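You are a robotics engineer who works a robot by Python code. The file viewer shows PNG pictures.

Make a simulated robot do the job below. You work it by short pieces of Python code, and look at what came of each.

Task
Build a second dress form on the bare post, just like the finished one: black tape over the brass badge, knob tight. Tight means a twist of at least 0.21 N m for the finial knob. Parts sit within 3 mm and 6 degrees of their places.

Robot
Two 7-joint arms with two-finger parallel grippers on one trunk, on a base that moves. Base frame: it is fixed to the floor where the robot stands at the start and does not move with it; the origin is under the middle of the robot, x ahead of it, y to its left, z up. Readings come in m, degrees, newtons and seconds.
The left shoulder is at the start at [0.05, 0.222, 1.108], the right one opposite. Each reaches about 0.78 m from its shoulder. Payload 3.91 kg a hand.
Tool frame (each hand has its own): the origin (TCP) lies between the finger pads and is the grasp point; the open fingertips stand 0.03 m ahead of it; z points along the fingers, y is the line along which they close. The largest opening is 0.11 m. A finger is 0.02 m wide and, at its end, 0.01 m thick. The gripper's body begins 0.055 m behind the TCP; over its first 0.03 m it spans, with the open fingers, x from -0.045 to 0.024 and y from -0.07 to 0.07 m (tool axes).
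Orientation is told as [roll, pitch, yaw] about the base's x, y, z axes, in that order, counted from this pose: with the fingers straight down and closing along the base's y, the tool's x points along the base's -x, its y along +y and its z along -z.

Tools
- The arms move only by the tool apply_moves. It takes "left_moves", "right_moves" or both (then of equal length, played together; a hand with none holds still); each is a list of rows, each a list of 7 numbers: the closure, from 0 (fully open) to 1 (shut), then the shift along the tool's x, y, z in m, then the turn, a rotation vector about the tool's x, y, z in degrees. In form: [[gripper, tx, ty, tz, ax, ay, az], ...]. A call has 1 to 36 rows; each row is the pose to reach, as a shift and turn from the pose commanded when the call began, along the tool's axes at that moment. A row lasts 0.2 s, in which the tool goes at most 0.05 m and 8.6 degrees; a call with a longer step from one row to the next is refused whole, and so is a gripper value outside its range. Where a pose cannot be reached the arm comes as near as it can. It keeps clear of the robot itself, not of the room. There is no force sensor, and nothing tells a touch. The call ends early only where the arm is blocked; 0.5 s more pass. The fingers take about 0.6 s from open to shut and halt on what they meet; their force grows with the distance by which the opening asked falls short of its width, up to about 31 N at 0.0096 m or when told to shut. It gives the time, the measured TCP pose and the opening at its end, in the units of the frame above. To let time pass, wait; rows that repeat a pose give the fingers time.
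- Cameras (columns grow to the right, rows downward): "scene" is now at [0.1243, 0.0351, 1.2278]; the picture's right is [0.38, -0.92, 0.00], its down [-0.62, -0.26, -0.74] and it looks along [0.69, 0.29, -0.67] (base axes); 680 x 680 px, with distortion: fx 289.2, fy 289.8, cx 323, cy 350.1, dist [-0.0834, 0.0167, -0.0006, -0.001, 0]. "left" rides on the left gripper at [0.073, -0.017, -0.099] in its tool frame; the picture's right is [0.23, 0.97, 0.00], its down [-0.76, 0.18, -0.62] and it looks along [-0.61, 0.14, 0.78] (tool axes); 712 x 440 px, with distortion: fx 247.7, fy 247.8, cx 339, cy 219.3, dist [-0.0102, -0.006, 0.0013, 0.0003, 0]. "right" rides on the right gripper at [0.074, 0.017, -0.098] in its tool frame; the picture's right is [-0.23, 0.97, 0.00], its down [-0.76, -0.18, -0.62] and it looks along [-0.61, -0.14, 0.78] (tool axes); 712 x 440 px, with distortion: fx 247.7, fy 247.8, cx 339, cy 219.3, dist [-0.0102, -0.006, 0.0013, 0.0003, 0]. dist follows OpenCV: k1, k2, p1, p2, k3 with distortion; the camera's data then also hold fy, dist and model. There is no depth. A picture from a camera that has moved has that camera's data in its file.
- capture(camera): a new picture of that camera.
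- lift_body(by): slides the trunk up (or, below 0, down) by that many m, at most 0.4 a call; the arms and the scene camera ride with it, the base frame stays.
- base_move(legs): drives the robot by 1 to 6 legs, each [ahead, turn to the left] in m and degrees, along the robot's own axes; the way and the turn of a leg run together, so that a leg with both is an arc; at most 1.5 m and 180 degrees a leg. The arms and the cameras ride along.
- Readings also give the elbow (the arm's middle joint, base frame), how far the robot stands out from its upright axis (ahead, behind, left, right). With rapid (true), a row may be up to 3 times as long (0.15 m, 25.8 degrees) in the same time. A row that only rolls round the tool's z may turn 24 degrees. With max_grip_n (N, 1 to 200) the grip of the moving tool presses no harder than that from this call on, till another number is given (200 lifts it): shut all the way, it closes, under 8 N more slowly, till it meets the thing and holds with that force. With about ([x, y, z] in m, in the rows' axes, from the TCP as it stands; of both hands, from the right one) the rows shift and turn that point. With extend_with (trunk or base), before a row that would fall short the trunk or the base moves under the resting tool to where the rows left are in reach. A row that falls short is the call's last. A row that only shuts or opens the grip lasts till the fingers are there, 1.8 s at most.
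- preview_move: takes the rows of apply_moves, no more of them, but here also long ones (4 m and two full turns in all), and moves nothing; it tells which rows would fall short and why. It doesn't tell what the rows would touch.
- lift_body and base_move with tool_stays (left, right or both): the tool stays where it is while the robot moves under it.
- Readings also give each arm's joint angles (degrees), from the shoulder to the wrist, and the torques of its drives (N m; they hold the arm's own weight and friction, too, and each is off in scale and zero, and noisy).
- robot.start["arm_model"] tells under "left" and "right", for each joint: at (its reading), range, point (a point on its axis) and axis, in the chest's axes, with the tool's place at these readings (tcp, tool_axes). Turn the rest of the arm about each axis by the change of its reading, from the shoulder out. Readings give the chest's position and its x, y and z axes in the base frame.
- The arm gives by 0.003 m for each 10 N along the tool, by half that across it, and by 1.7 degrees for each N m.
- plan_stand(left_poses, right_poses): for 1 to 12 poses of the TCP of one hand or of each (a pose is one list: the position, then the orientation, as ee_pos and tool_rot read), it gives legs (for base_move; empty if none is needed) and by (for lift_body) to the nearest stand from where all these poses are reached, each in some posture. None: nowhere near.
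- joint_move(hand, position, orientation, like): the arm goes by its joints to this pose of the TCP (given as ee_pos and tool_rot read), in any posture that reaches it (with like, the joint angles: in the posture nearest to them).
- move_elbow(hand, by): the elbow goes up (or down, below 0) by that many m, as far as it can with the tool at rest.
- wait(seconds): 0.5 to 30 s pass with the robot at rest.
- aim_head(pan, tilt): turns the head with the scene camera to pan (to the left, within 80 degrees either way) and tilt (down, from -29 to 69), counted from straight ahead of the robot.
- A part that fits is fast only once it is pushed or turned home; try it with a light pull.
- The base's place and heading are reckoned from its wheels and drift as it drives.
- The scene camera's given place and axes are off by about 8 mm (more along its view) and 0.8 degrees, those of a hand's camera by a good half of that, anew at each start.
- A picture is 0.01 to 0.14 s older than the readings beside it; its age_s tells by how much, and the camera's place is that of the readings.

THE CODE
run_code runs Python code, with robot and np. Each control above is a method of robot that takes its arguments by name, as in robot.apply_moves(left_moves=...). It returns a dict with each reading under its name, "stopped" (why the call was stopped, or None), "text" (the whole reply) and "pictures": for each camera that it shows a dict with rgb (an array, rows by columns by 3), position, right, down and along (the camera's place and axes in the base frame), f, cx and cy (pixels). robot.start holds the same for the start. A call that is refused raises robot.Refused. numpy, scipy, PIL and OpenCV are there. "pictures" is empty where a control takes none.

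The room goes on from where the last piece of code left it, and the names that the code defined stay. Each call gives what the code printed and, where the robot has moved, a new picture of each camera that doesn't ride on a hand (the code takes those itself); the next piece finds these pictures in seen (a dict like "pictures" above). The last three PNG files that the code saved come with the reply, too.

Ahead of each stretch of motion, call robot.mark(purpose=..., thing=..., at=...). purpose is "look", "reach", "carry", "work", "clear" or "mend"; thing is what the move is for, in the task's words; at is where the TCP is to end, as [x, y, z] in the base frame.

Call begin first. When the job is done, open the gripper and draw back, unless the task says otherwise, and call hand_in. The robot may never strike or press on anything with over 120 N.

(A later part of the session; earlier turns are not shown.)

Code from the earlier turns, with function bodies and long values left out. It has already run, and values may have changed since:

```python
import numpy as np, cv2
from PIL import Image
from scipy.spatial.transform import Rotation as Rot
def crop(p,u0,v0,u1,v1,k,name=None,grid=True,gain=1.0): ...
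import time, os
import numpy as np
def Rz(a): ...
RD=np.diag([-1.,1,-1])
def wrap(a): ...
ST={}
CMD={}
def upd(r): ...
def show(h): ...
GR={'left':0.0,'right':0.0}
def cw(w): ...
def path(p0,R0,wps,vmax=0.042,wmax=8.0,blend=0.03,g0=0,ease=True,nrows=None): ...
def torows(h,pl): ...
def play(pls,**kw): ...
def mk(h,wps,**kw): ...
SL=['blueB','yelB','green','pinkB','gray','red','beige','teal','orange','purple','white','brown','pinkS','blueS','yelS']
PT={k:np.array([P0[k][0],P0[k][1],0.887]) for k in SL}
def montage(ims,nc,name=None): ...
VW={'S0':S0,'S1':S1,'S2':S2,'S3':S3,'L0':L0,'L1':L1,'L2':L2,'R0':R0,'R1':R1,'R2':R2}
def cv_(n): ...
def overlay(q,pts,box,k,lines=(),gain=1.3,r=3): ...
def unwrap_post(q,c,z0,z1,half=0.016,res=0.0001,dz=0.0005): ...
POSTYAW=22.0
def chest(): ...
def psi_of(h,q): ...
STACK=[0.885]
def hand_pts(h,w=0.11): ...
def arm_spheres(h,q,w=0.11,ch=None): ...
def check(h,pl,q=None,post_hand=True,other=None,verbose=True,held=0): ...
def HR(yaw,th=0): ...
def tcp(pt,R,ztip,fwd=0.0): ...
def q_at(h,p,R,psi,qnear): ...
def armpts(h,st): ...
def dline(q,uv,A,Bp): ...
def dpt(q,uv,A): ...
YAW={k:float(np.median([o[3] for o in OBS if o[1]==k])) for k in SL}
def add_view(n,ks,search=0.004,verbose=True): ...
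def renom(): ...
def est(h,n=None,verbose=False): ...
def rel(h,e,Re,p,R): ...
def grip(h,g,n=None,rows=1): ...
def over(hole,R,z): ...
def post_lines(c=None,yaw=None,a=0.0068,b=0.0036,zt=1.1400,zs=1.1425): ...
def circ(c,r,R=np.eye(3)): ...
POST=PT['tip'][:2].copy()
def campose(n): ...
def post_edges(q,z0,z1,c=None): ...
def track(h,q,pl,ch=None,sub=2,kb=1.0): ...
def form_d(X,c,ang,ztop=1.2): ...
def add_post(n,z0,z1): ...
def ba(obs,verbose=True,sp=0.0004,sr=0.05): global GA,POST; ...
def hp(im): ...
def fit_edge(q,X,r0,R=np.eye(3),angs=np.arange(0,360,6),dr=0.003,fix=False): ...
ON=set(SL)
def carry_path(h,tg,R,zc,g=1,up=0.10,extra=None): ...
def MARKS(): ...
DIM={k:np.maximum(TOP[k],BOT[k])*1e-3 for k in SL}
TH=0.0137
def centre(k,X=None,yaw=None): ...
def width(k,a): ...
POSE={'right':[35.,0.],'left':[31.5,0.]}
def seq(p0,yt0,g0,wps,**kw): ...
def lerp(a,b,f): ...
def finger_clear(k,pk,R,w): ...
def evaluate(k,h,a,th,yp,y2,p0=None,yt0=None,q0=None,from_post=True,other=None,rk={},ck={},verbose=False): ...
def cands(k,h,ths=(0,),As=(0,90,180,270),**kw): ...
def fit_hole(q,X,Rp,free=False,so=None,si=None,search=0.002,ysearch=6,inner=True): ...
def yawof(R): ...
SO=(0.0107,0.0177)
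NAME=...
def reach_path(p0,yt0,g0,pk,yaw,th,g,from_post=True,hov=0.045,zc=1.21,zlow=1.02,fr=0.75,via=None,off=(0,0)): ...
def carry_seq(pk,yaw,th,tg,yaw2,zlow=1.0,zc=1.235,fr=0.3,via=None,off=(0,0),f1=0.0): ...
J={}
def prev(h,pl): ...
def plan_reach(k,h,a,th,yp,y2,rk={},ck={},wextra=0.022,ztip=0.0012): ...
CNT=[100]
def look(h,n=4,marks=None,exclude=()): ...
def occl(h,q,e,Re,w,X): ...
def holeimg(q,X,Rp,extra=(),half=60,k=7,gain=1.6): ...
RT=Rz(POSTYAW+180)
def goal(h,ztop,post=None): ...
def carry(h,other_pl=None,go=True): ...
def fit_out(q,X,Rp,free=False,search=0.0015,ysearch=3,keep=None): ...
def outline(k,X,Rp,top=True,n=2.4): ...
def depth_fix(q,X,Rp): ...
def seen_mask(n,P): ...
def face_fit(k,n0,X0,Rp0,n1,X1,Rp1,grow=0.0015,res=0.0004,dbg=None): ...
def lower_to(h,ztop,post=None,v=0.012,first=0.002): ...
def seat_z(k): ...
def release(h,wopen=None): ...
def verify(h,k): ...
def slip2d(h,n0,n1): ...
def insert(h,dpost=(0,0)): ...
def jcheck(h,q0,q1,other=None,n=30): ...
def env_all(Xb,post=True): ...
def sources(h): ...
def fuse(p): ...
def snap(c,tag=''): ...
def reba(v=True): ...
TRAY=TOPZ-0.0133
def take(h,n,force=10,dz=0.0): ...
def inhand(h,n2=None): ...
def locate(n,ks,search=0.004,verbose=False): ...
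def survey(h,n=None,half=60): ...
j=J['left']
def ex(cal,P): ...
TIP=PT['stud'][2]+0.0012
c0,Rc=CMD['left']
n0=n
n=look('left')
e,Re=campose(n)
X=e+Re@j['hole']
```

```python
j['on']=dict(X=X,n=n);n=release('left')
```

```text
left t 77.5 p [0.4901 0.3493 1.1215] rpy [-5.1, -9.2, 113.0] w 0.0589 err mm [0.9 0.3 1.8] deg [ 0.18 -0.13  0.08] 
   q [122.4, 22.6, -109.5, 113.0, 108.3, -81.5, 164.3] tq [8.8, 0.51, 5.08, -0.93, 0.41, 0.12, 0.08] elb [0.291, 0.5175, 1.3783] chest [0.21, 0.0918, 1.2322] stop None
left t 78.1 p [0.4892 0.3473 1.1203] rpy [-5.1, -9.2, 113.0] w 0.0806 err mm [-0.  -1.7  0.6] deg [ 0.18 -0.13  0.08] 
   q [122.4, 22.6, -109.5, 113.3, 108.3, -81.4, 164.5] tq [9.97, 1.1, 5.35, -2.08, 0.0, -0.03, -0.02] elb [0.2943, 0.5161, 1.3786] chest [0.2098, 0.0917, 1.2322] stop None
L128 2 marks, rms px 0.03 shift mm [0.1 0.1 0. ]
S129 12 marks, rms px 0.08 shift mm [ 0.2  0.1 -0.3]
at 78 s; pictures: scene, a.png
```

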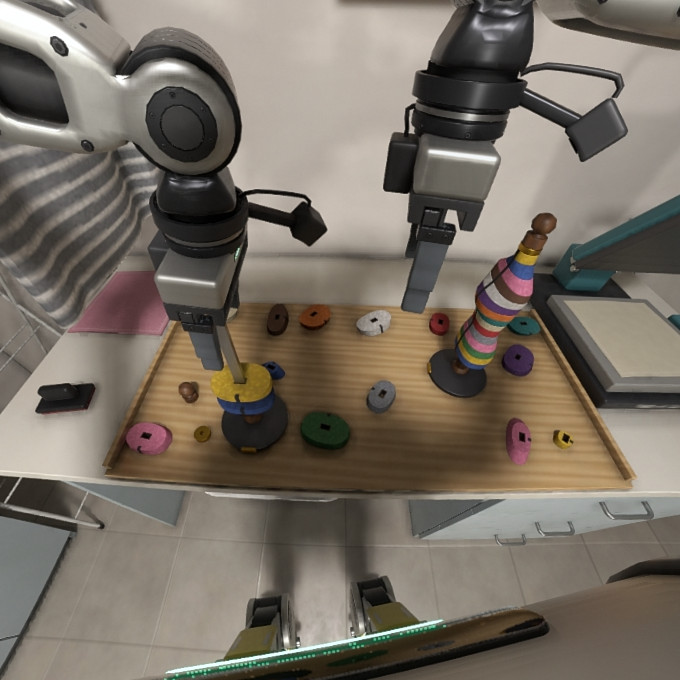

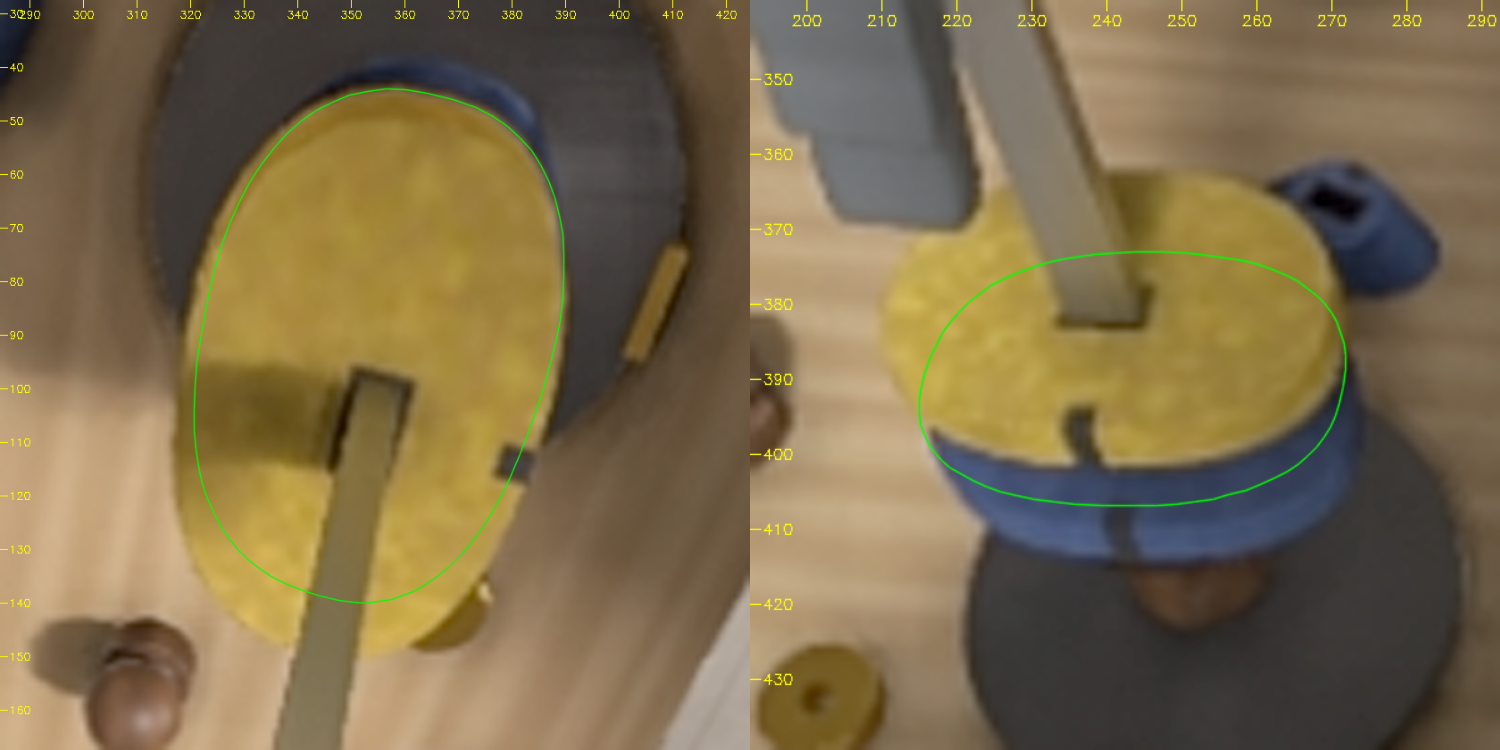

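```python
a=snap('scene');time.sleep(1.5);b=snap('scene');print(a['age_s'],b['age_s'])
n=verify('left','yelB')
im,_=unwrap_post(cv_(n),POST,0.88,1.05,0.06,0.0002,0.0002);ns='S'+str(CNT[0]);im2,_=unwrap_post(cv_(ns),POST,0.88,1.05,0.06,0.0002,0.0002);Image.fromarray(np.hstack([im,im2])).save('b.png')
```

```text
0.086 0.086
L130 2 marks, rms px 0.03 shift mm [0.1 0.1 0. ]
S131 12 marks, rms px 0.08 shift mm [ 0.2  0.2 -0.3]
at 78 s; pictures: a.png, b.png
```

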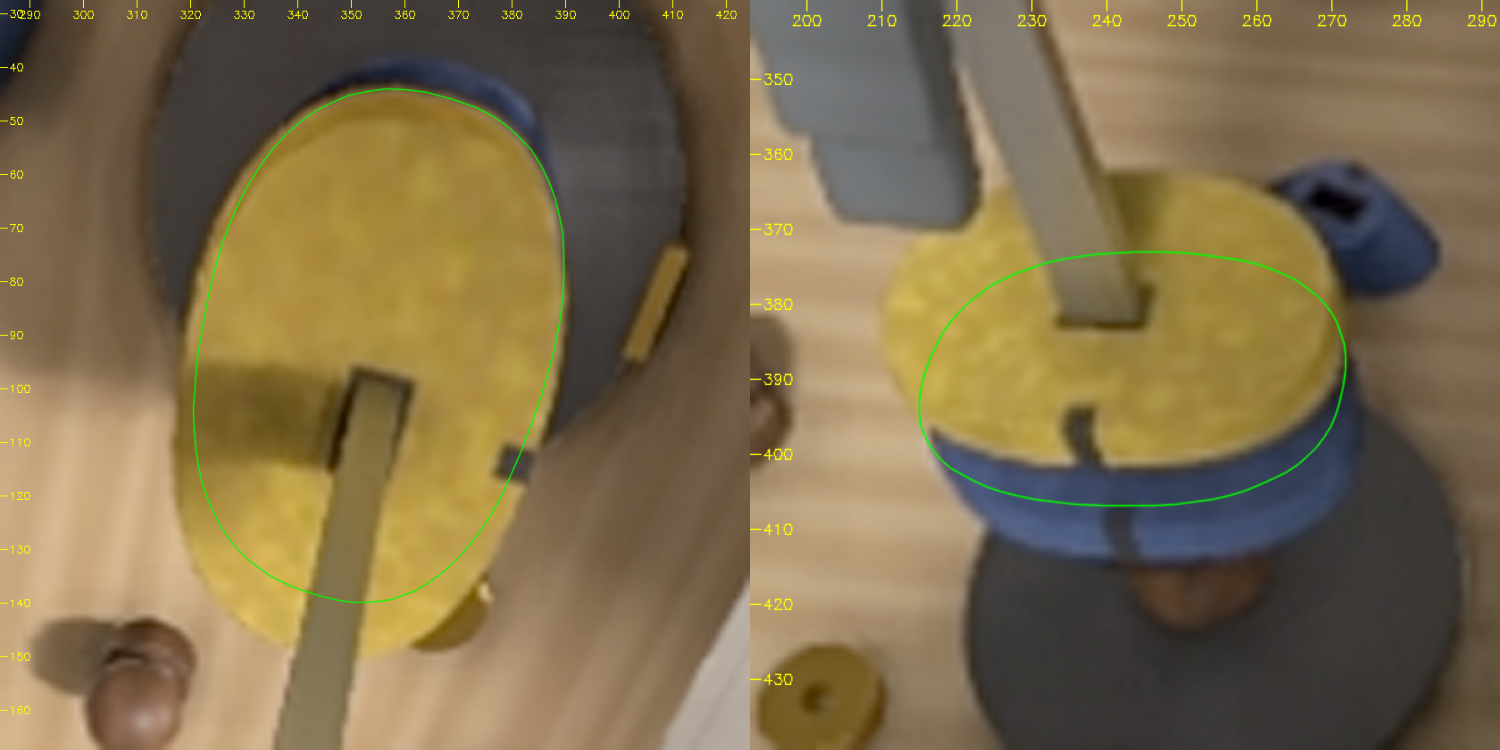

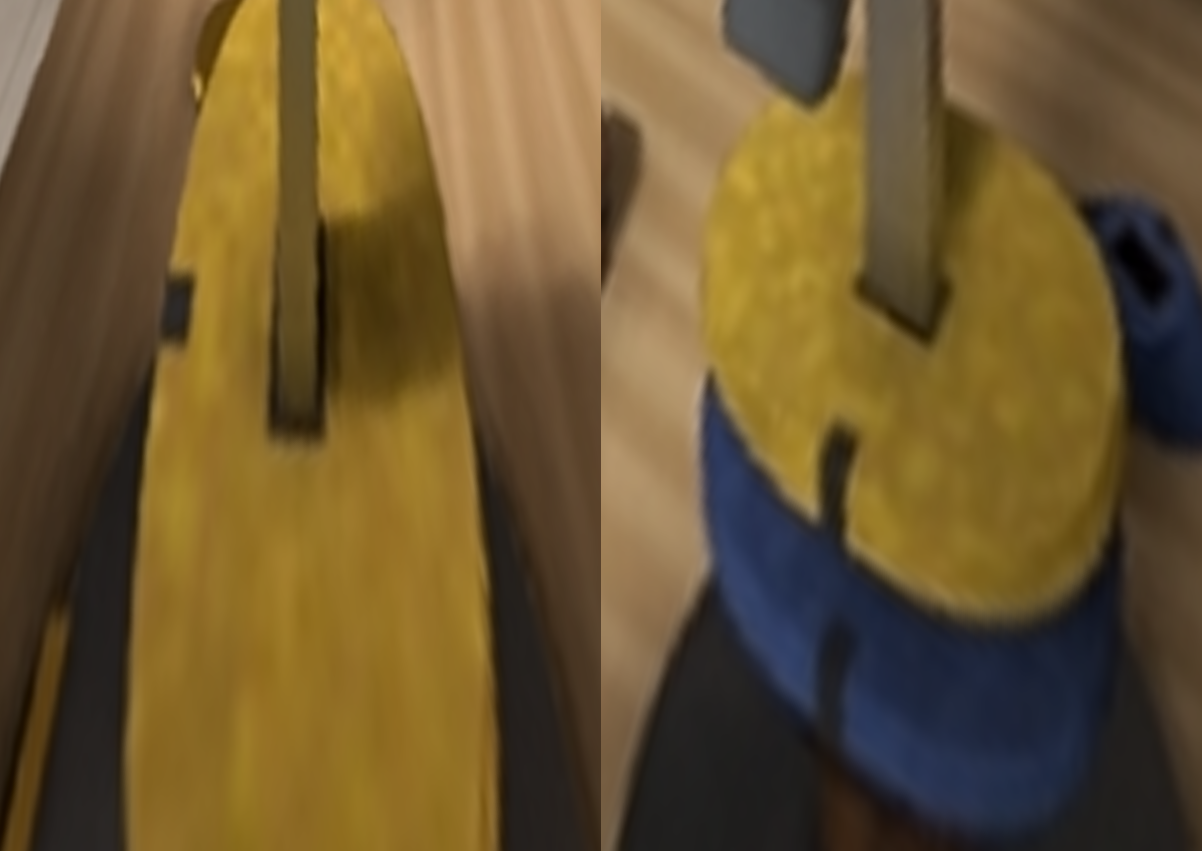

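```python
r=upd(robot.wait(seconds=0.5));n=verify('left','yelB')
```

```text
L132 2 marks, rms px 0.02 shift mm [-0.1  0.3 -0. ]
S133 12 marks, rms px 0.06 shift mm [ 0.2  0.2 -0.4]
at 79 s; pictures: scene, a.png
```

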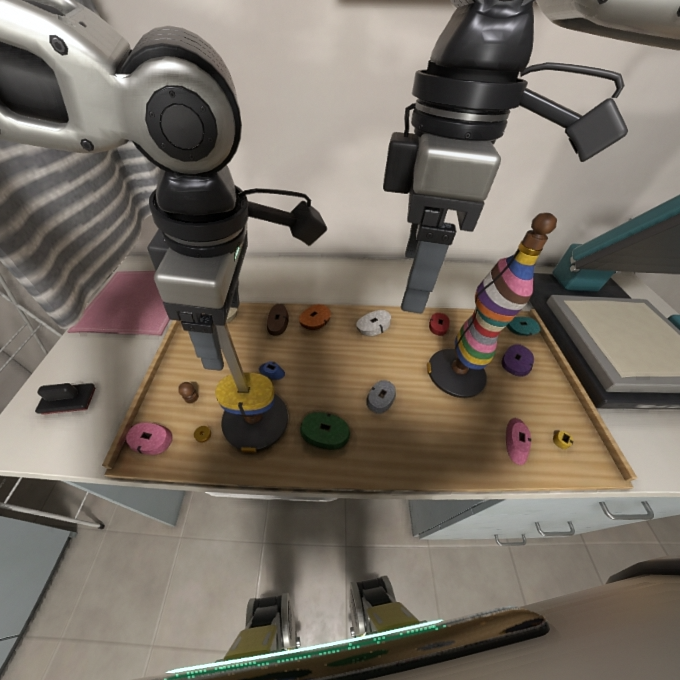

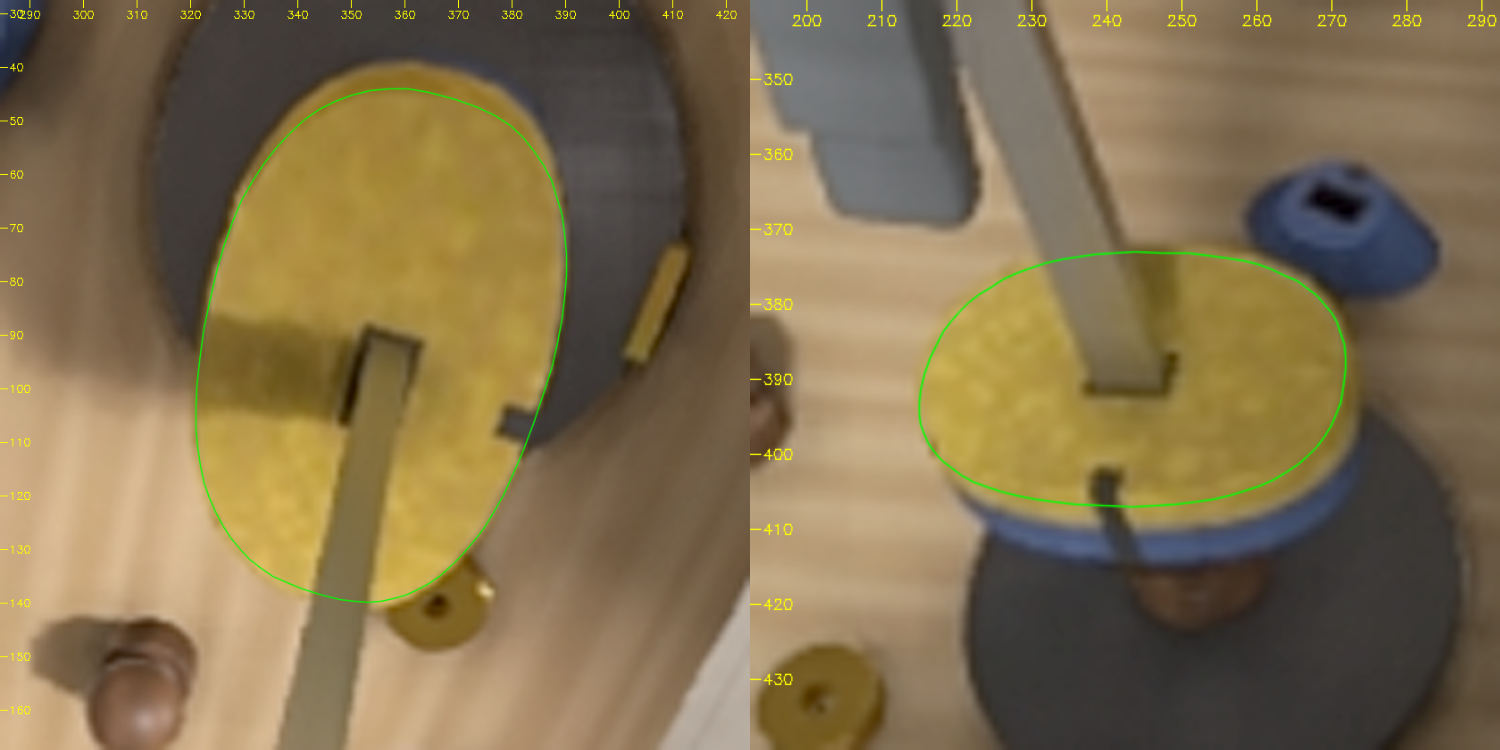

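```python
def setpose_err(h): return Rot.from_matrix(CMD[h][1]@HR(*POSE[h]).T).as_rotvec()
def seq(p0,yt0,g0,wps,R_start=None,**kw):
    W=[];pp=np.array(p0);y,t=yt0;g=g0
    for p,y1,t1,g1 in wps:
        n=int(abs(y1-y)//100)+1
        for i in range(1,n+1): f=i/n;W.append((pp+(np.array(p)-pp)*f,HR(y+(y1-y)*f,t+(t1-t)*f),g+(g1-g)*f))
        pp=np.array(p);y,t,g=y1,t1,g1
    Rs=HR(*yt0)
    for h in CMD:
        if np.allclose(CMD[h][0],p0) and R_start is None and np.linalg.norm(Rot.from_matrix(CMD[h][1]@Rs.T).as_rotvec())<0.3: Rs=CMD[h][1]
    return path(p0,Rs,W,g0=g0,**kw)
print('pinkB');op=cands('pinkB','left',(0,8),(90,270),rk=dict(fr=0.9,zc=1.17),ck=dict(fr=0.25))
ql=op[0]['qpick']
for psi in(65,55,48):
    q0,E=q_at('right',*CMD['right'],psi,ST['right_joint angles']);print(psi,np.round(q0),E)
    og=cands('green','right',(0,),(90,270),from_post=False,q0=q0,other=ql,rk=dict(fr=0.7,zc=1.10),ck=dict(off=(0.01,-0.02),fr=0.0))
```

```text
pinkB
{'a': 90, 'th': 0, 'yp': 102, 'y2': 112, 'rows': 37, 'jm': [28, 43, 21, 20, 35, 16, 11], 'cl': {'shirt/hand': 33}, 'fing': (19, 'rim')}
{'a': 270, 'th': 0, 'yp': -78, 'y2': -68, 'rows': 53, 'jm': [31, 42, 25, 20, 36, 16, 11], 'cl': {'shirt/hand': 33, 'post/hand': 19}, 'fing': (19, 'rim')}
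{'a': 90, 'th': 8, 'yp': 102, 'y2': 112, 'rows': 37, 'jm': [28, 38, 20, 18, 33, 14, 11], 'cl': {}, 'fing': (18, 'rim')}
{'a': 270, 'th': 8, 'yp': -78, 'y2': -68, 'rows': 53, 'jm': [31, 42, 24, 20, 36, 19, 11], 'cl': {'shirt/hand': 23, 'post/hand': 21}, 'fing': (17, 'rim')}
65 [ 135.   38. -112.  114.  124.  -84.   -2.] [ 0.6103 -0.1219  1.3994]
{'a': 90, 'th': 0, 'yp': 278, 'y2': 112, 'rows': 61, 'jm': [32, 20, 25, 24, 25, 30, 18], 'cl': {'form/arm': 30, 'post/hand': 22, 'stack/hand': 22, 'post/held': 24, 'stack/held': 24}, 'fing': (53, 'gray')}
{'a': 270, 'th': 0, 'yp': 98, 'y2': -68, 'rows': 43, 'jm': [28, 13, 21, 24, 15, 33, 7], 'cl': {'post/held': 24, 'stack/held': 24}, 'fing': (53, 'gray')}
55 [ 144.   34. -123.  114.  130.  -77.   -7.] [ 0.5852 -0.1191  1.4315]
{'a': 90, 'th': 0, 'yp': 278, 'y2': 112, 'rows': 61, 'jm': [28, 20, 25, 24, 25, 30, 18], 'cl': {'form/arm': 30, 'post/hand': 22, 'stack/hand': 22, 'post/held': 24, 'stack/held': 24}, 'fing': (53, 'gray')}
{'a': 270, 'th': 0, 'yp': 98, 'y2': -68, 'rows': 43, 'jm': [28, 13, 19, 24, 15, 33, 7], 'cl': {'post/held': 24, 'stack/held': 24}, 'fing': (53, 'gray')}
48 [ 149.   31. -130.  114.  135.  -73.  -11.] [ 0.5658 -0.114   1.4518]
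{'a': 90, 'th': 0, 'yp': 278, 'y2': 112, 'rows': 61, 'jm': [24, 20, 20, 24, 25, 30, 18], 'cl': {'form/arm': 31, 'post/hand': 22, 'stack/hand': 22, 'post/held': 24, 'stack/held': 24}, 'fing': (53, 'gray')}
{'a': 270, 'th': 0, 'yp': 98, 'y2': -68, 'rows': 43, 'jm': [25, 13, 19, 24, 15, 33, 7], 'cl': {'post/held': 24, 'stack/held': 24}, 'fing': (53, 'gray')}
at 79 s; pictures: none, as the robot has not moved
```

```python
def check2(pls):
    n=max(len(v) for v in pls.values());S={}
    for h,pl in pls.items():
        o=track(h,ST[h+'_joint angles'],pl)
        if o[-1] is None: print(h,'IK lost');return -1
        S[h]=[arm_spheres(h,x[0],0.11*(1-r[2]))[0] for x,r in zip(o,pl)];S[h]+=[S[h][-1]]*(n-len(pl))
    m=min((np.linalg.norm(S['left'][i][:,None,:3]-S['right'][k][None,:,:3],axis=2)-S['left'][i][:,3:4]-S['right'][k][:,3]).min() for i in range(n) for k in range(max(0,i-1),min(n,i+2)))
    print('between arms mm',round(m*1e3));return m
def okpath(h,pl,lim=0.015,**kw):
    r=check(h,pl,**kw);return r is not None and min(v[0] for k,v in r[1].items() if k!='other')>lim and r[2].min()>2 and prev(h,pl)
robot.mark(purpose="reach",thing=NAME['green'],at=tcp(centre('green'),HR(98),TRAY).tolist())
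upd(robot.move_elbow(hand='right',by=0.06));show('right');print(psi_of('right',ST['right_joint angles']))
pll=plan_reach('pinkB','left',90,0,102.3,112,dict(fr=0.9,zc=1.17),dict(fr=0.25),wextra=0.02)
plr=plan_reach('green','right',270,0,97.9,-68,dict(from_post=False,fr=0.7,zc=1.10),dict(off=(0.01,-0.02),fr=0.0))
plr=[(CMD['right'][0],CMD['right'][1],GR['right'])]*max(0,len(pll)-len(plr))+plr
if okpath('left',pll) and okpath('right',plr) and check2({'left':pll,'right':plr})>0.03:
    play({'left':pll+pll[-1:],'right':plr+plr[-1:]});POSE['left']=[102.3,0];POSE['right']=[97.9,0]
    nl=look('left');nr=look('right');Image.fromarray(np.vstack([VW[nl]['rgb'],VW[nr]['rgb']])).save('a.png')
```

```text
right t 79.6 p [0.5841 0.166  1.1884] rpy [-0.1, -0.2, 100.1] w 0.0811 err mm [-0.9  1.  -1.6] deg [ 0.21 -0.06  0.1 ] 
   q [132.5, 38.8, -110.2, 114.3, 122.6, -84.8, -0.6] tq [9.11, -0.27, 4.69, -3.61, 0.04, 0.0, -0.22] elb [0.6149, -0.1215, 1.3911] chest [0.2095, 0.0917, 1.2321] stop None
67.01964040792896
left 14 rows; end q [ 102.   61. -124.  120.   83.  -67.  130.] psi 72 jm [28. 43. 21. 20. 35. 28. 11.] {'shirt/hand': (33, 12), 'shirt/arm': (66, 12), 'other': (39, 1), 'post/hand': (51, 4)}
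preview: every row is in reach
right 14 rows; end q [ 105.   15. -125.  114.   92.  -56.   28.] psi 60 jm [ 37.  38.  22.  25.  41.  30. 144.] {'stack/hand': (51, 13), 'other': (-21, 10)}
preview: right hand would fall short: row 10, 11, 12, 13, 14 (row 10: the arm would meet the other arm; short by 0.01 m and 0.0 degrees; another posture of the arm reaches the last pose; with extend_with the robot looks for a place from which the rows are in reach)
at 80 s; pictures: scene
```

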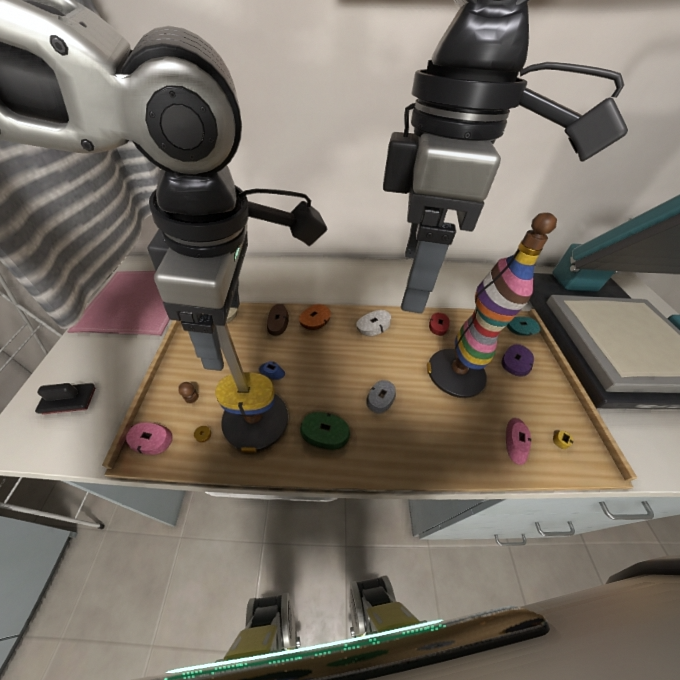

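```python
def prevb(pls):
    n=max(len(v) for v in pls.values());st=max(1,int(np.ceil(n/36)))
    r=robot.preview_move(**{h+'_moves':torows(h,(pl+pl[-1:]*(n-len(pl)))[::-1][::st][::-1]) for h,pl in pls.items()});print('preview:',r['text']);return 'every row is in reach' in r['text']
def okboth(pls,lim=0.015,held={}):
    for h,pl in pls.items():
        r=check(h,pl,held=held.get(h,0))
        if r is None or min([v[0] for k,v in r[1].items() if k!='other'])<lim or r[2].min()<2: print('NOT OK',h);return False
    return (len(pls)==1 or check2(pls)>0.025) and prevb(pls)
pls={'left':pll+pll[-1:],'right':plr+plr[-1:]}
if okboth(pls):
    play(pls);POSE['left']=[102.3,0];POSE['right']=[97.9,0]
    nl=look('left');nr=look('right');Image.fromarray(np.vstack([VW[nl]['rgb'],VW[nr]['rgb']])).save('a.png')
```

```text
left 15 rows; end q [ 101.   61. -123.  120.   82.  -67.  130.] psi 73 jm [28. 43. 21. 20. 35. 28. 11.] {'shirt/hand': (33, 12), 'shirt/arm': (66, 12), 'other': (39, 1), 'post/hand': (51, 4)}
right 15 rows; end q [ 104.   15. -124.  114.   91.  -57.   28.] psi 61 jm [ 37.  38.  22.  25.  41.  30. 144.] {'stack/hand': (51, 14), 'other': (-21, 10)}
between arms mm 39
preview: every row is in reach
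left t 83.1 p [0.3816 0.5006 0.9471] rpy [-0.2, -0.3, 102.3] w 0.0756 err mm [0.7 0.9 0.2] deg [ 0.34 -0.13 -0.  ] 
   q [101.4, 60.9, -124.4, 120.5, 81.8, -66.2, 130.7] tq [8.82, -0.72, 5.67, 1.1, 0.12, 0.06, 0.0] elb [0.1378, 0.6068, 1.2551] chest [0.2104, 0.092, 1.2346] stop None
right t 83.1 p [0.5157 0.2309 0.9452] rpy [-0.1, 0.2, 97.7] w 0.0811 err mm [-0.8 -1.1 -1.7] deg [-0.18 -0.13 -0.2 ] 
   q [106.2, 13.2, -126.7, 114.3, 92.3, -54.1, 28.9] tq [11.78, 1.95, 4.7, -0.68, 0.05, -0.07, -0.22] elb [0.6366, 0.0322, 1.3033] chest [0.2104, 0.092, 1.2346] stop None
L134 1 marks, rms px 0.01 shift mm [ 0.4 -0.8 -0.1]
R135 2 marks, rms px 0.14 shift mm [-0.1  0.6 -0.5]
at 83 s; pictures: scene, a.png
```

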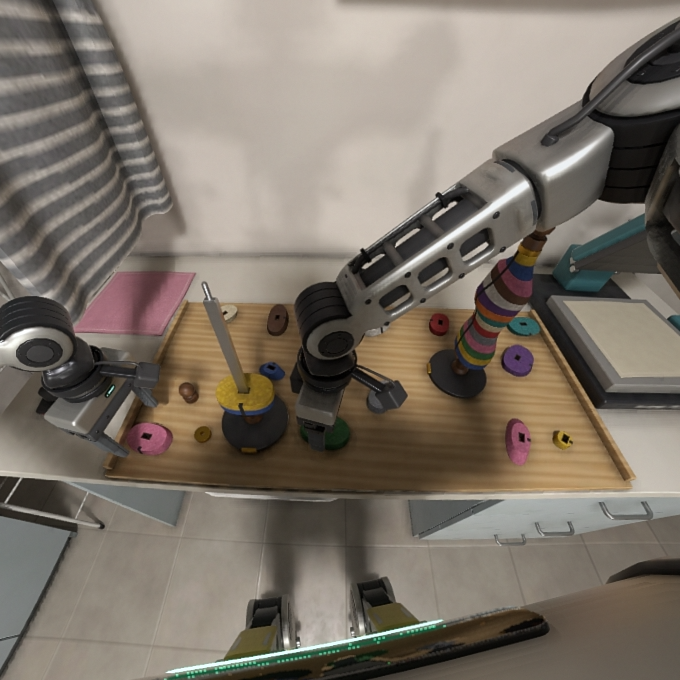

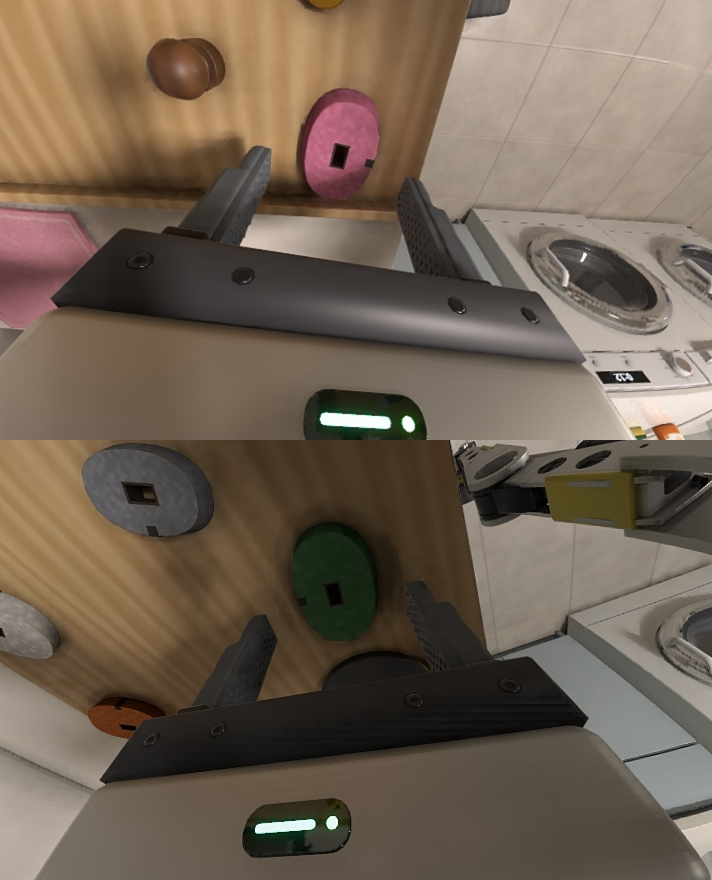

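```python
def take(ns,force=18):
    pls={}
    for h,n in ns.items():
        j=J[h];k=j['k'];q=cv_(n);X,Rp,er,_=fit_hole(q,PT[k],Rz(YAW[k]),search=0.003);yaw=yawof(Rp);dy=wrap(yaw-YAW[k]);print(k,((X-PT[k])*1e3).round(1),'dyaw',round(dy,1),'fit',er)
        if er>0.45 or abs(dy)>5: Image.fromarray(holeimg(q,X,Rp)).save('a.png');print('BAD FIT');return False
        j['yp']+=dy;R=HR(j['yp'],j['th']);pk=tcp(centre(k,X,yaw),R,TRAY+j['ztip']);e,Re=campose(n);pc,Rc=rel(h,e,Re,pk,R);j.update(pk=pk,n0=n,X0=X,Rp0=Rp)
        pls[h]=mk(h,[(pc,Rc,j['g'])],vmax=0.02);r=check(h,pls[h]);POSE[h]=[j['yp'],j['th']]
        if r is None or min(v[0] for v in r[1].values())<0.01: print('TOO CLOSE');return False
    play(pls)
    for h in ns:
        j=J[h];k=j['k'];n1=look(h,6);e1,Re1=campose(n1);X1,Rp1,er,_=fit_hole(cv_(n1),j['X0'],j['Rp0'],search=0.002,ysearch=3);low=min((e1+Re1@[s*0.0096,0,0.03])[2] for s in(-1,1))
        print(k,'before grip: centre in tool',(Re1.T@(centre(k,X1,yawof(Rp1))-e1)*1e3).round(1),'tip over tray',round((low-TRAY)*1e3,1),'fit',er);j.update(n1=n1,X1=X1,Rp1=Rp1)
    play({h:[(CMD[h][0],CMD[h][1],1)] for h in ns},max_grip_n=force);ok=True;ims=[]
    for h in ns: ON.discard(J[h]['k'])
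    for h in ns: ok&=bool(inhand(h));ims.append(np.array(Image.open('c.png')))
    montage(ims,len(ims),'c.png');return ok
TRAY=np.mean([PT[k][2] for k in SL])-0.0133;print(TRAY)
take({'right':nr,'left':nl})
```

```text
0.87091095807138
green [-0.   0.1  0. ] dyaw -0.1 fit 0.15
right 4 rows; end q [  95.   15. -124.  111.   83.  -58.   30.] psi 65 jm [ 66.  37.  22.  30.  74.  57. 142.] {'form/arm': (35, 3), 'post/hand': (59, 3), 'stack/hand': (35, 3)}
pinkB [-0.   0.1  0. ] dyaw -0.4 fit 0.12
left 4 rows; end q [  92.   59. -123.  117.   77.  -62.  130.] psi 71 jm [71. 82. 23. 24. 83. 49. 42.] {'shirt/hand': (33, 0), 'shirt/arm': (65, 3), 'stack/hand': (55, 3)}
right t 85.0 p [0.5173 0.2334 0.9038] rpy [0.1, -0.2, 97.7] w 0.0811 err mm [0.5 0.6 0.2] deg [ 0.02  0.03 -0.24] 
   q [98.5, 12.7, -128.0, 110.3, 85.1, -53.1, 30.0] tq [11.75, 1.09, 4.54, -0.26, 0.0, -0.03, -0.18] elb [0.646, 0.039, 1.2663] chest [0.21, 0.0911, 1.2354] stop None
left t 85.0 p [0.3795 0.4991 0.9029] rpy [0.2, 0.4, 101.8] w 0.0756 err mm [-0.6 -1.3  0.6] deg [-0.15 -0.05  0.04] 
   q [91.8, 59.4, -122.2, 116.5, 76.5, -62.3, 130.5] tq [8.09, -0.84, 5.66, 1.02, 0.16, 0.15, -0.06] elb [0.1481, 0.6054, 1.2292] chest [0.21, 0.0911, 1.2354] stop None
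R136 2 marks, rms px 0.07 shift mm [0.6 0.1 0.2]
green before grip: centre in tool [ 0.9  2.2 19.8] tip over tray 3.0 fit 0.14
L137 1 marks, rms px 0.01 shift mm [ 0.5 -0.3 -0.1]
pinkB before grip: centre in tool [-1.7 -0.9 19. ] tip over tray 2.2 fit 0.16
right t 86.4 p [0.5172 0.2334 0.9039] rpy [0.1, -0.2, 97.7] w 0.0572 err mm [0.4 0.6 0.3] deg [ 0.02  0.03 -0.24] 
   q [98.5, 12.7, -127.9, 110.3, 85.1, -53.1, 30.0] tq [11.59, 1.46, 4.55, -0.16, -0.04, -0.02, -0.16] elb [0.646, 0.039, 1.2663] chest [0.2099, 0.0912, 1.2354] stop None
left t 86.4 p [0.3797 0.4993 0.9032] rpy [0.2, 0.4, 101.8] w 0.0524 err mm [-0.4 -1.1  0.9] deg [-0.15 -0.05  0.04] 
   q [91.8, 59.4, -122.2, 116.5, 76.6, -62.3, 130.5] tq [8.16, -0.15, 5.49, 1.39, 0.04, 0.19, 0.02] elb [0.1481, 0.6054, 1.2292] chest [0.2099, 0.0912, 1.2354] stop None
R138 1 marks, rms px 0.01 shift mm [0.7 0.2 0.2]
hole fit 0.16 face fit [-0.05 -0.04  0.01 -0.04 -0.41  0.3 ] 0.85
in hand: hole [ 0.0009 -0.0023  0.0198] moved [ 0.  -2.7 -0. ] turned [-0.  -0.4 -0.3] width 0.0572 expected 0.0595
L139 no marks
hole fit 0.15 face fit [ 0.02 -0.15 -0.26 -0.04  0.36 -0.18] 0.95
in hand: hole [-0.0015  0.0013  0.0193] moved [0.3 1.4 0.3] turned [-0.   0.4 -0. ] width 0.0524 expected 0.0555
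at 86 s; pictures: scene, c.png
```

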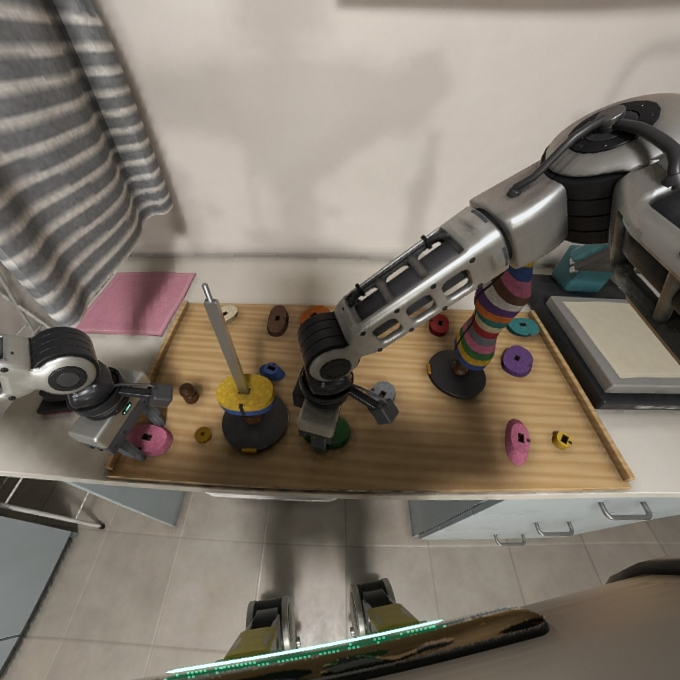

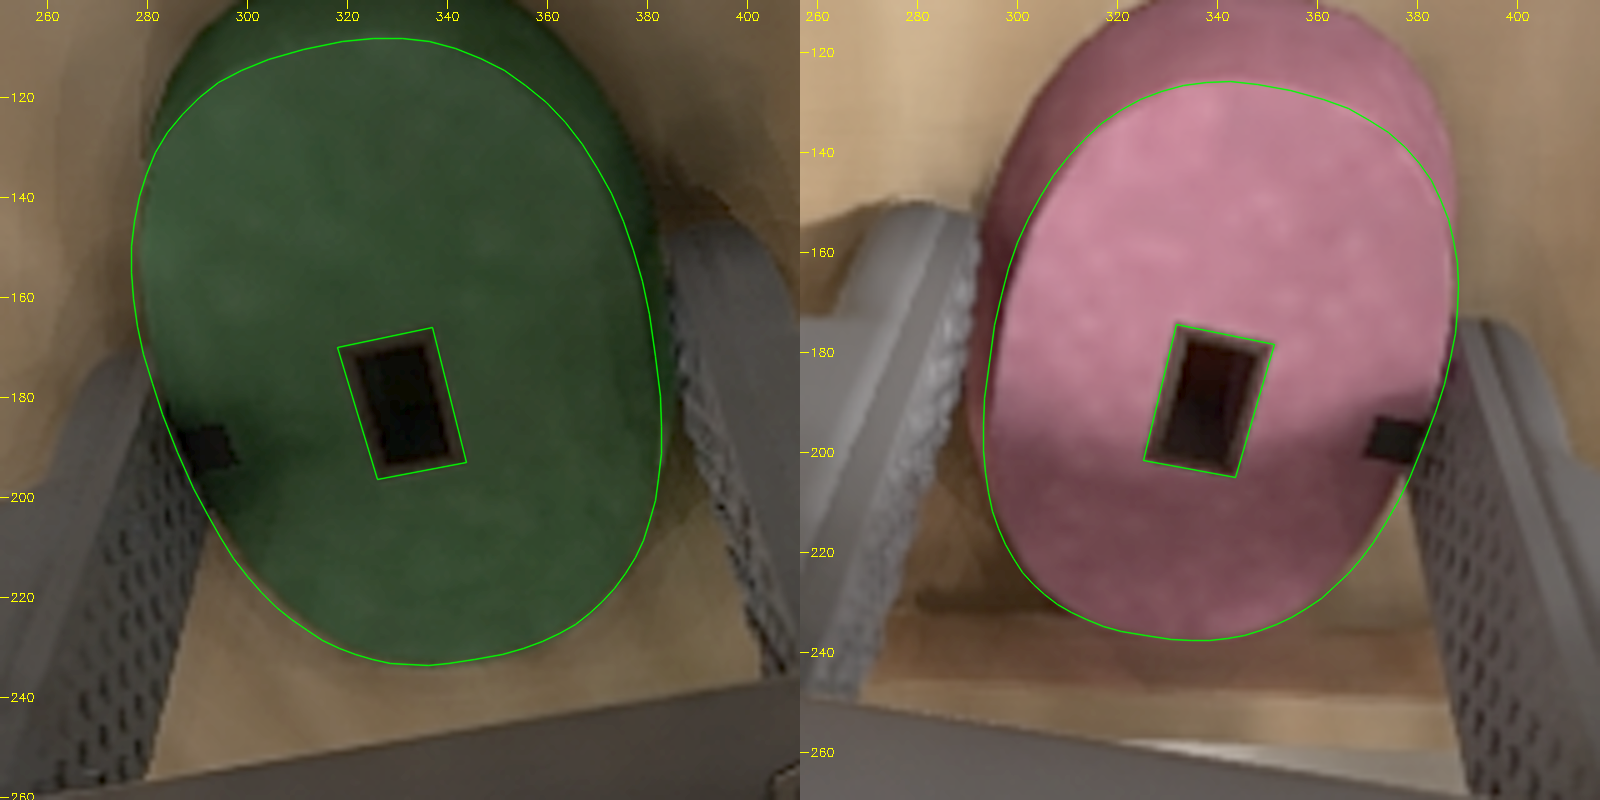

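```python
def carry(h,other_pl=None,go=True,hov=0.008):
    j=J[h];tg,R=goal(h,TIP+TH+hov);y2=j['y2']+wrap(yawof(R@RD)-j['y2']);c0,R0_=CMD[h]
    pl=carry_seq(c0,j['yp'],j['th'],tg,y2,**j['ck']);n=len(pl);d1=Rot.from_matrix(R@HR(y2,j['th']).T).as_rotvec()
    pl=[(p,Rot.from_rotvec(d1*np.clip((i-2)/(n-6),0,1)).as_matrix()@R_,1) for i,(p,R_,g) in enumerate(pl)];pl+=pl[-1:]
    pls={h:pl,**(other_pl or {})};chk={x:[(p,R_,cw(width(J[x]['k'],J[x]['a'])) if g==1 else g) for p,R_,g in v] for x,v in pls.items()}
    if not okboth(chk,0.012,{h:DIM[j['k']][2]}) or not go: print('NOT RUN');return False
    robot.mark(purpose="carry",thing=NAME[j['k']]+' onto the post',at=[tg[0],tg[1],1.12])
    r=play(pls);POSE[h]=[y2,j['th']];return not r['stopped']
def postpanel(n,z0=None):
    im,az=unwrap_post(cv_(n),POST,z0 or STACK[0]-0.03,1.17,0.014,0.0001,(1.17-(z0 or STACK[0]-0.03))/700);im=np.ascontiguousarray((255*(im[:700]/255.)**0.65).astype(np.uint8));dl=np.radians(az-POSTYAW)
    for s1,s2 in((1,1),(1,-1),(-1,1),(-1,-1)):
        x=int(140.5+(s1*0.0068*np.cos(dl)+s2*0.0034*np.sin(dl))/0.0001)
        for y in range(0,700,40): cv2.line(im,(x,y),(x,y+12),(0,255,0),1)
    return cv2.resize(im,(281,700))
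def survey(h,n=None,half=50):
    j=J[h];n=n or look(h);q=cv_(n);e,Re=campose(n);X=e+Re@j['hole'];Rp=Re@j['Rp'];sh,cc=slip2d(h,j['n2'],n);print('slip px',sh,cc)
    mid=X-Rp[:,2]*TH*0.5;print('hole',X,'post-hole mm',((POST-mid[:2])*1e3).round(2),'yaw err',round(wrap(yawof(Rp)-POSTYAW-180),1),'tilt',np.degrees(Rp[:2,2]).round(1))
    j['last']=dict(n=n,e=e,Re=Re,X=X,Rp=Rp,slip=abs(sh).max(),cc=cc);ol=[outline(j['k'],X,Rp)];st=[circ(np.r_[POST,TIP],0.002),circ(np.r_[POST,TIP-0.0012],0.003)]
    ims=[holeimg(q,X,Rp,st,half=half,k=600//(2*half),gain=1.5)];ns=look('scene');ims.append(holeimg(cv_(ns),X,Rp,st+ol,half=half,k=600//(2*half),gain=1.3));j['last']['ns']=ns
    print('post edges',[np.round(x,4) for x in post_edges(q,STACK[0]+0.012,STACK[0]+0.05)])
    Image.fromarray(np.hstack([cv2.resize(i,(700,700)) for i in ims]+[postpanel(n)])).save('a.png');return n
up=mk('left',[(CMD['left'][0]+[0,0,0.05],None,1)],vmax=0.02)
if carry('right',{'left':up}): n=survey('right')
```

```text
right 30 rows; end q [ 141.   -7. -120.   81.  149.  -74.  163.] psi 32 jm [28. 16. 22. 24. 15. 34.  9.] {'form/arm': (50, 0), 'post/hand': (43, 8), 'stack/hand': (36, 0), 'post/held': (24, 0), 'stack/held': (24, 0)}
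left 5 rows; end q [  99.   62. -120.  120.   82.  -69.  129.] psi 74 jm [71. 83. 25. 24. 82. 46. 42.] {'shirt/hand': (33, 4), 'shirt/arm': (65, 4), 'stack/hand': (57, 0)}
between arms mm 127
preview: every row is in reach
right t 92.5 p [0.4875 0.3532 1.2055] rpy [0.6, -0.3, -67.5] w 0.0571 err mm [-2.1  0.3 -1.8] deg [ 0.05 -0.09 -0.  ] 
   q [140.7, -5.8, -118.6, 81.6, 146.8, -75.3, 164.5] tq [10.23, 5.44, 2.75, -4.86, -0.11, 0.06, -0.16] elb [0.5089, 0.0692, 1.4556] chest [0.2101, 0.0923, 1.2332] stop None
left t 92.5 p [0.3793 0.4992 0.9528] rpy [0.2, 0.4, 101.8] w 0.0524 err mm [-0.8 -1.2  0.5] deg [-0.15 -0.05  0.04] 
   q [99.0, 62.7, -120.0, 120.9, 82.5, -69.0, 128.9] tq [8.03, -1.36, 5.45, 0.91, 0.06, 0.16, -0.01] elb [0.133, 0.6063, 1.2482] chest [0.2101, 0.0923, 1.2332] stop None
R140 4 marks, rms px 0.04 shift mm [ 0.5 -0.1 -0.1]
slip px [0 0] 0.51
hole [0.4867 0.3525 1.1871] post-hole mm [0.61 0.41] yaw err 0.0 tilt [-0.2 -0. ]
S141 11 marks, rms px 0.13 shift mm [ 0.2  0.2 -0.5]
post edges [np.float64(-0.0), array([-0.9912, -0.1324]), np.float64(0.0105), np.float64(0.0104)]
at 93 s; pictures: scene, a.png
```

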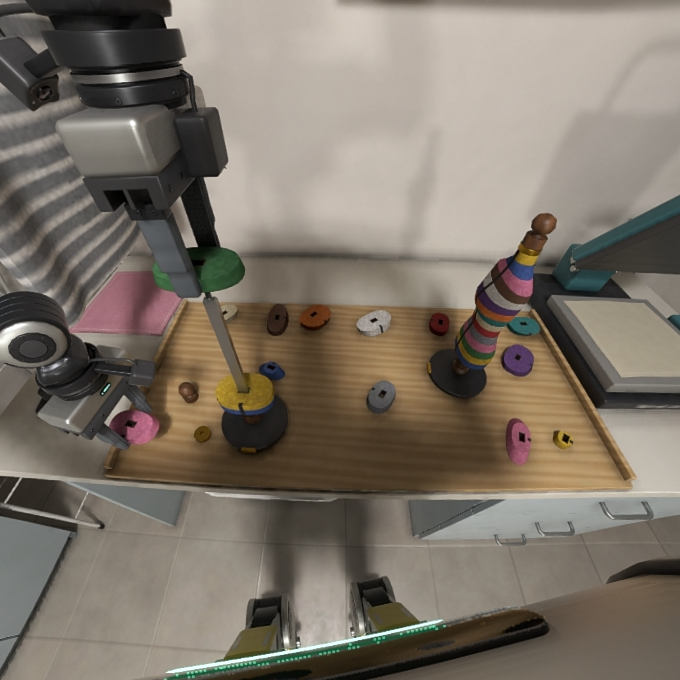

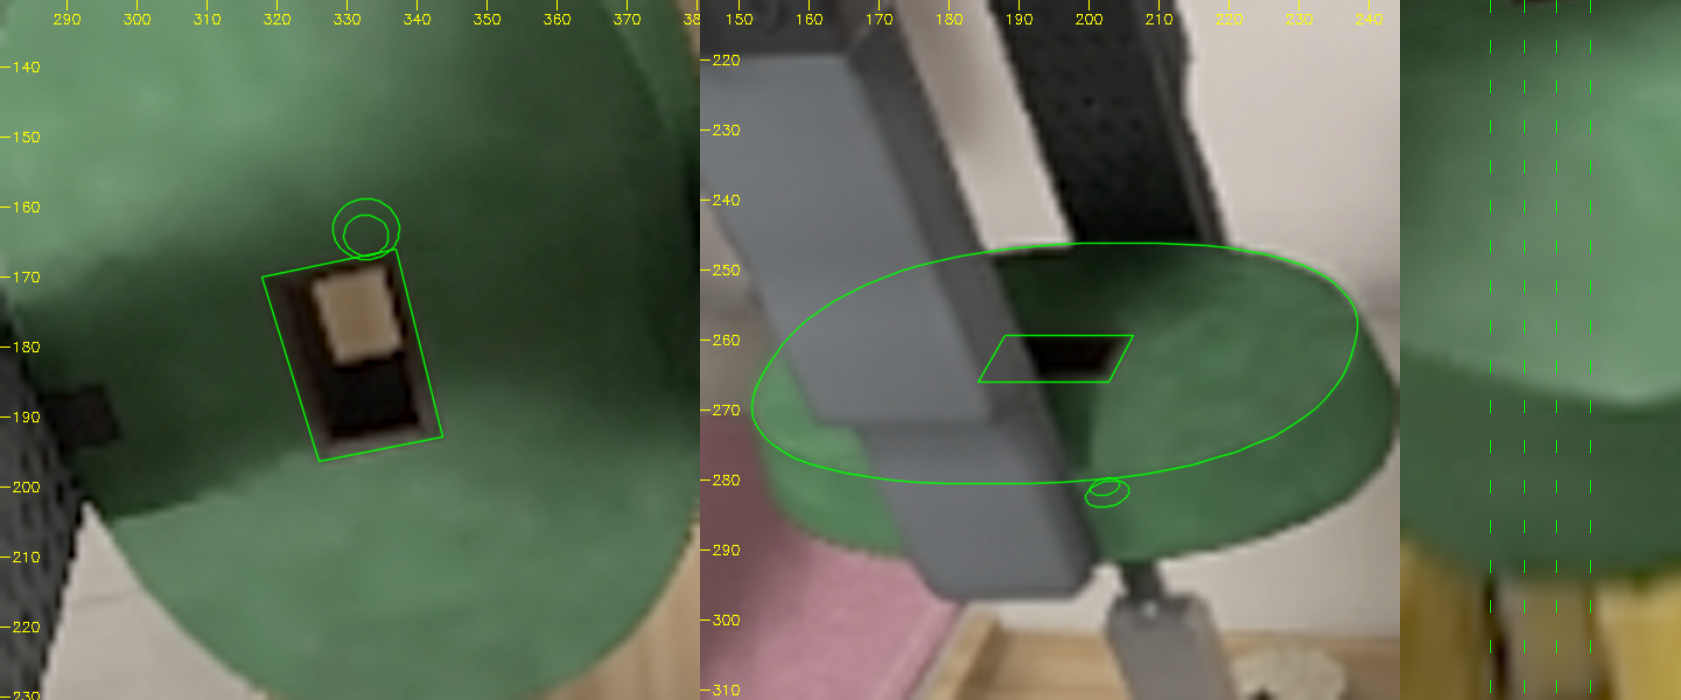

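```python
q=cv_(n);rc=np.array([[SO[0]/2*i,SO[1]/2*k,0] for i,k in((1,1),(1,-1),(-1,-1),(-1,1),(1,1))])@RT.T+np.r_[POST,seat_z('yelB')]
a=overlay(q,[],(305,55,365,105),14,post_lines(a=0.0068,b=0.0034)[1:5]+[rc],gain=1.4);b=crop(q,305,55,365,105,14,gain=1.4)
montage([a,b],2,'a.png');
```

```text
at 93 s; pictures: a.png
```

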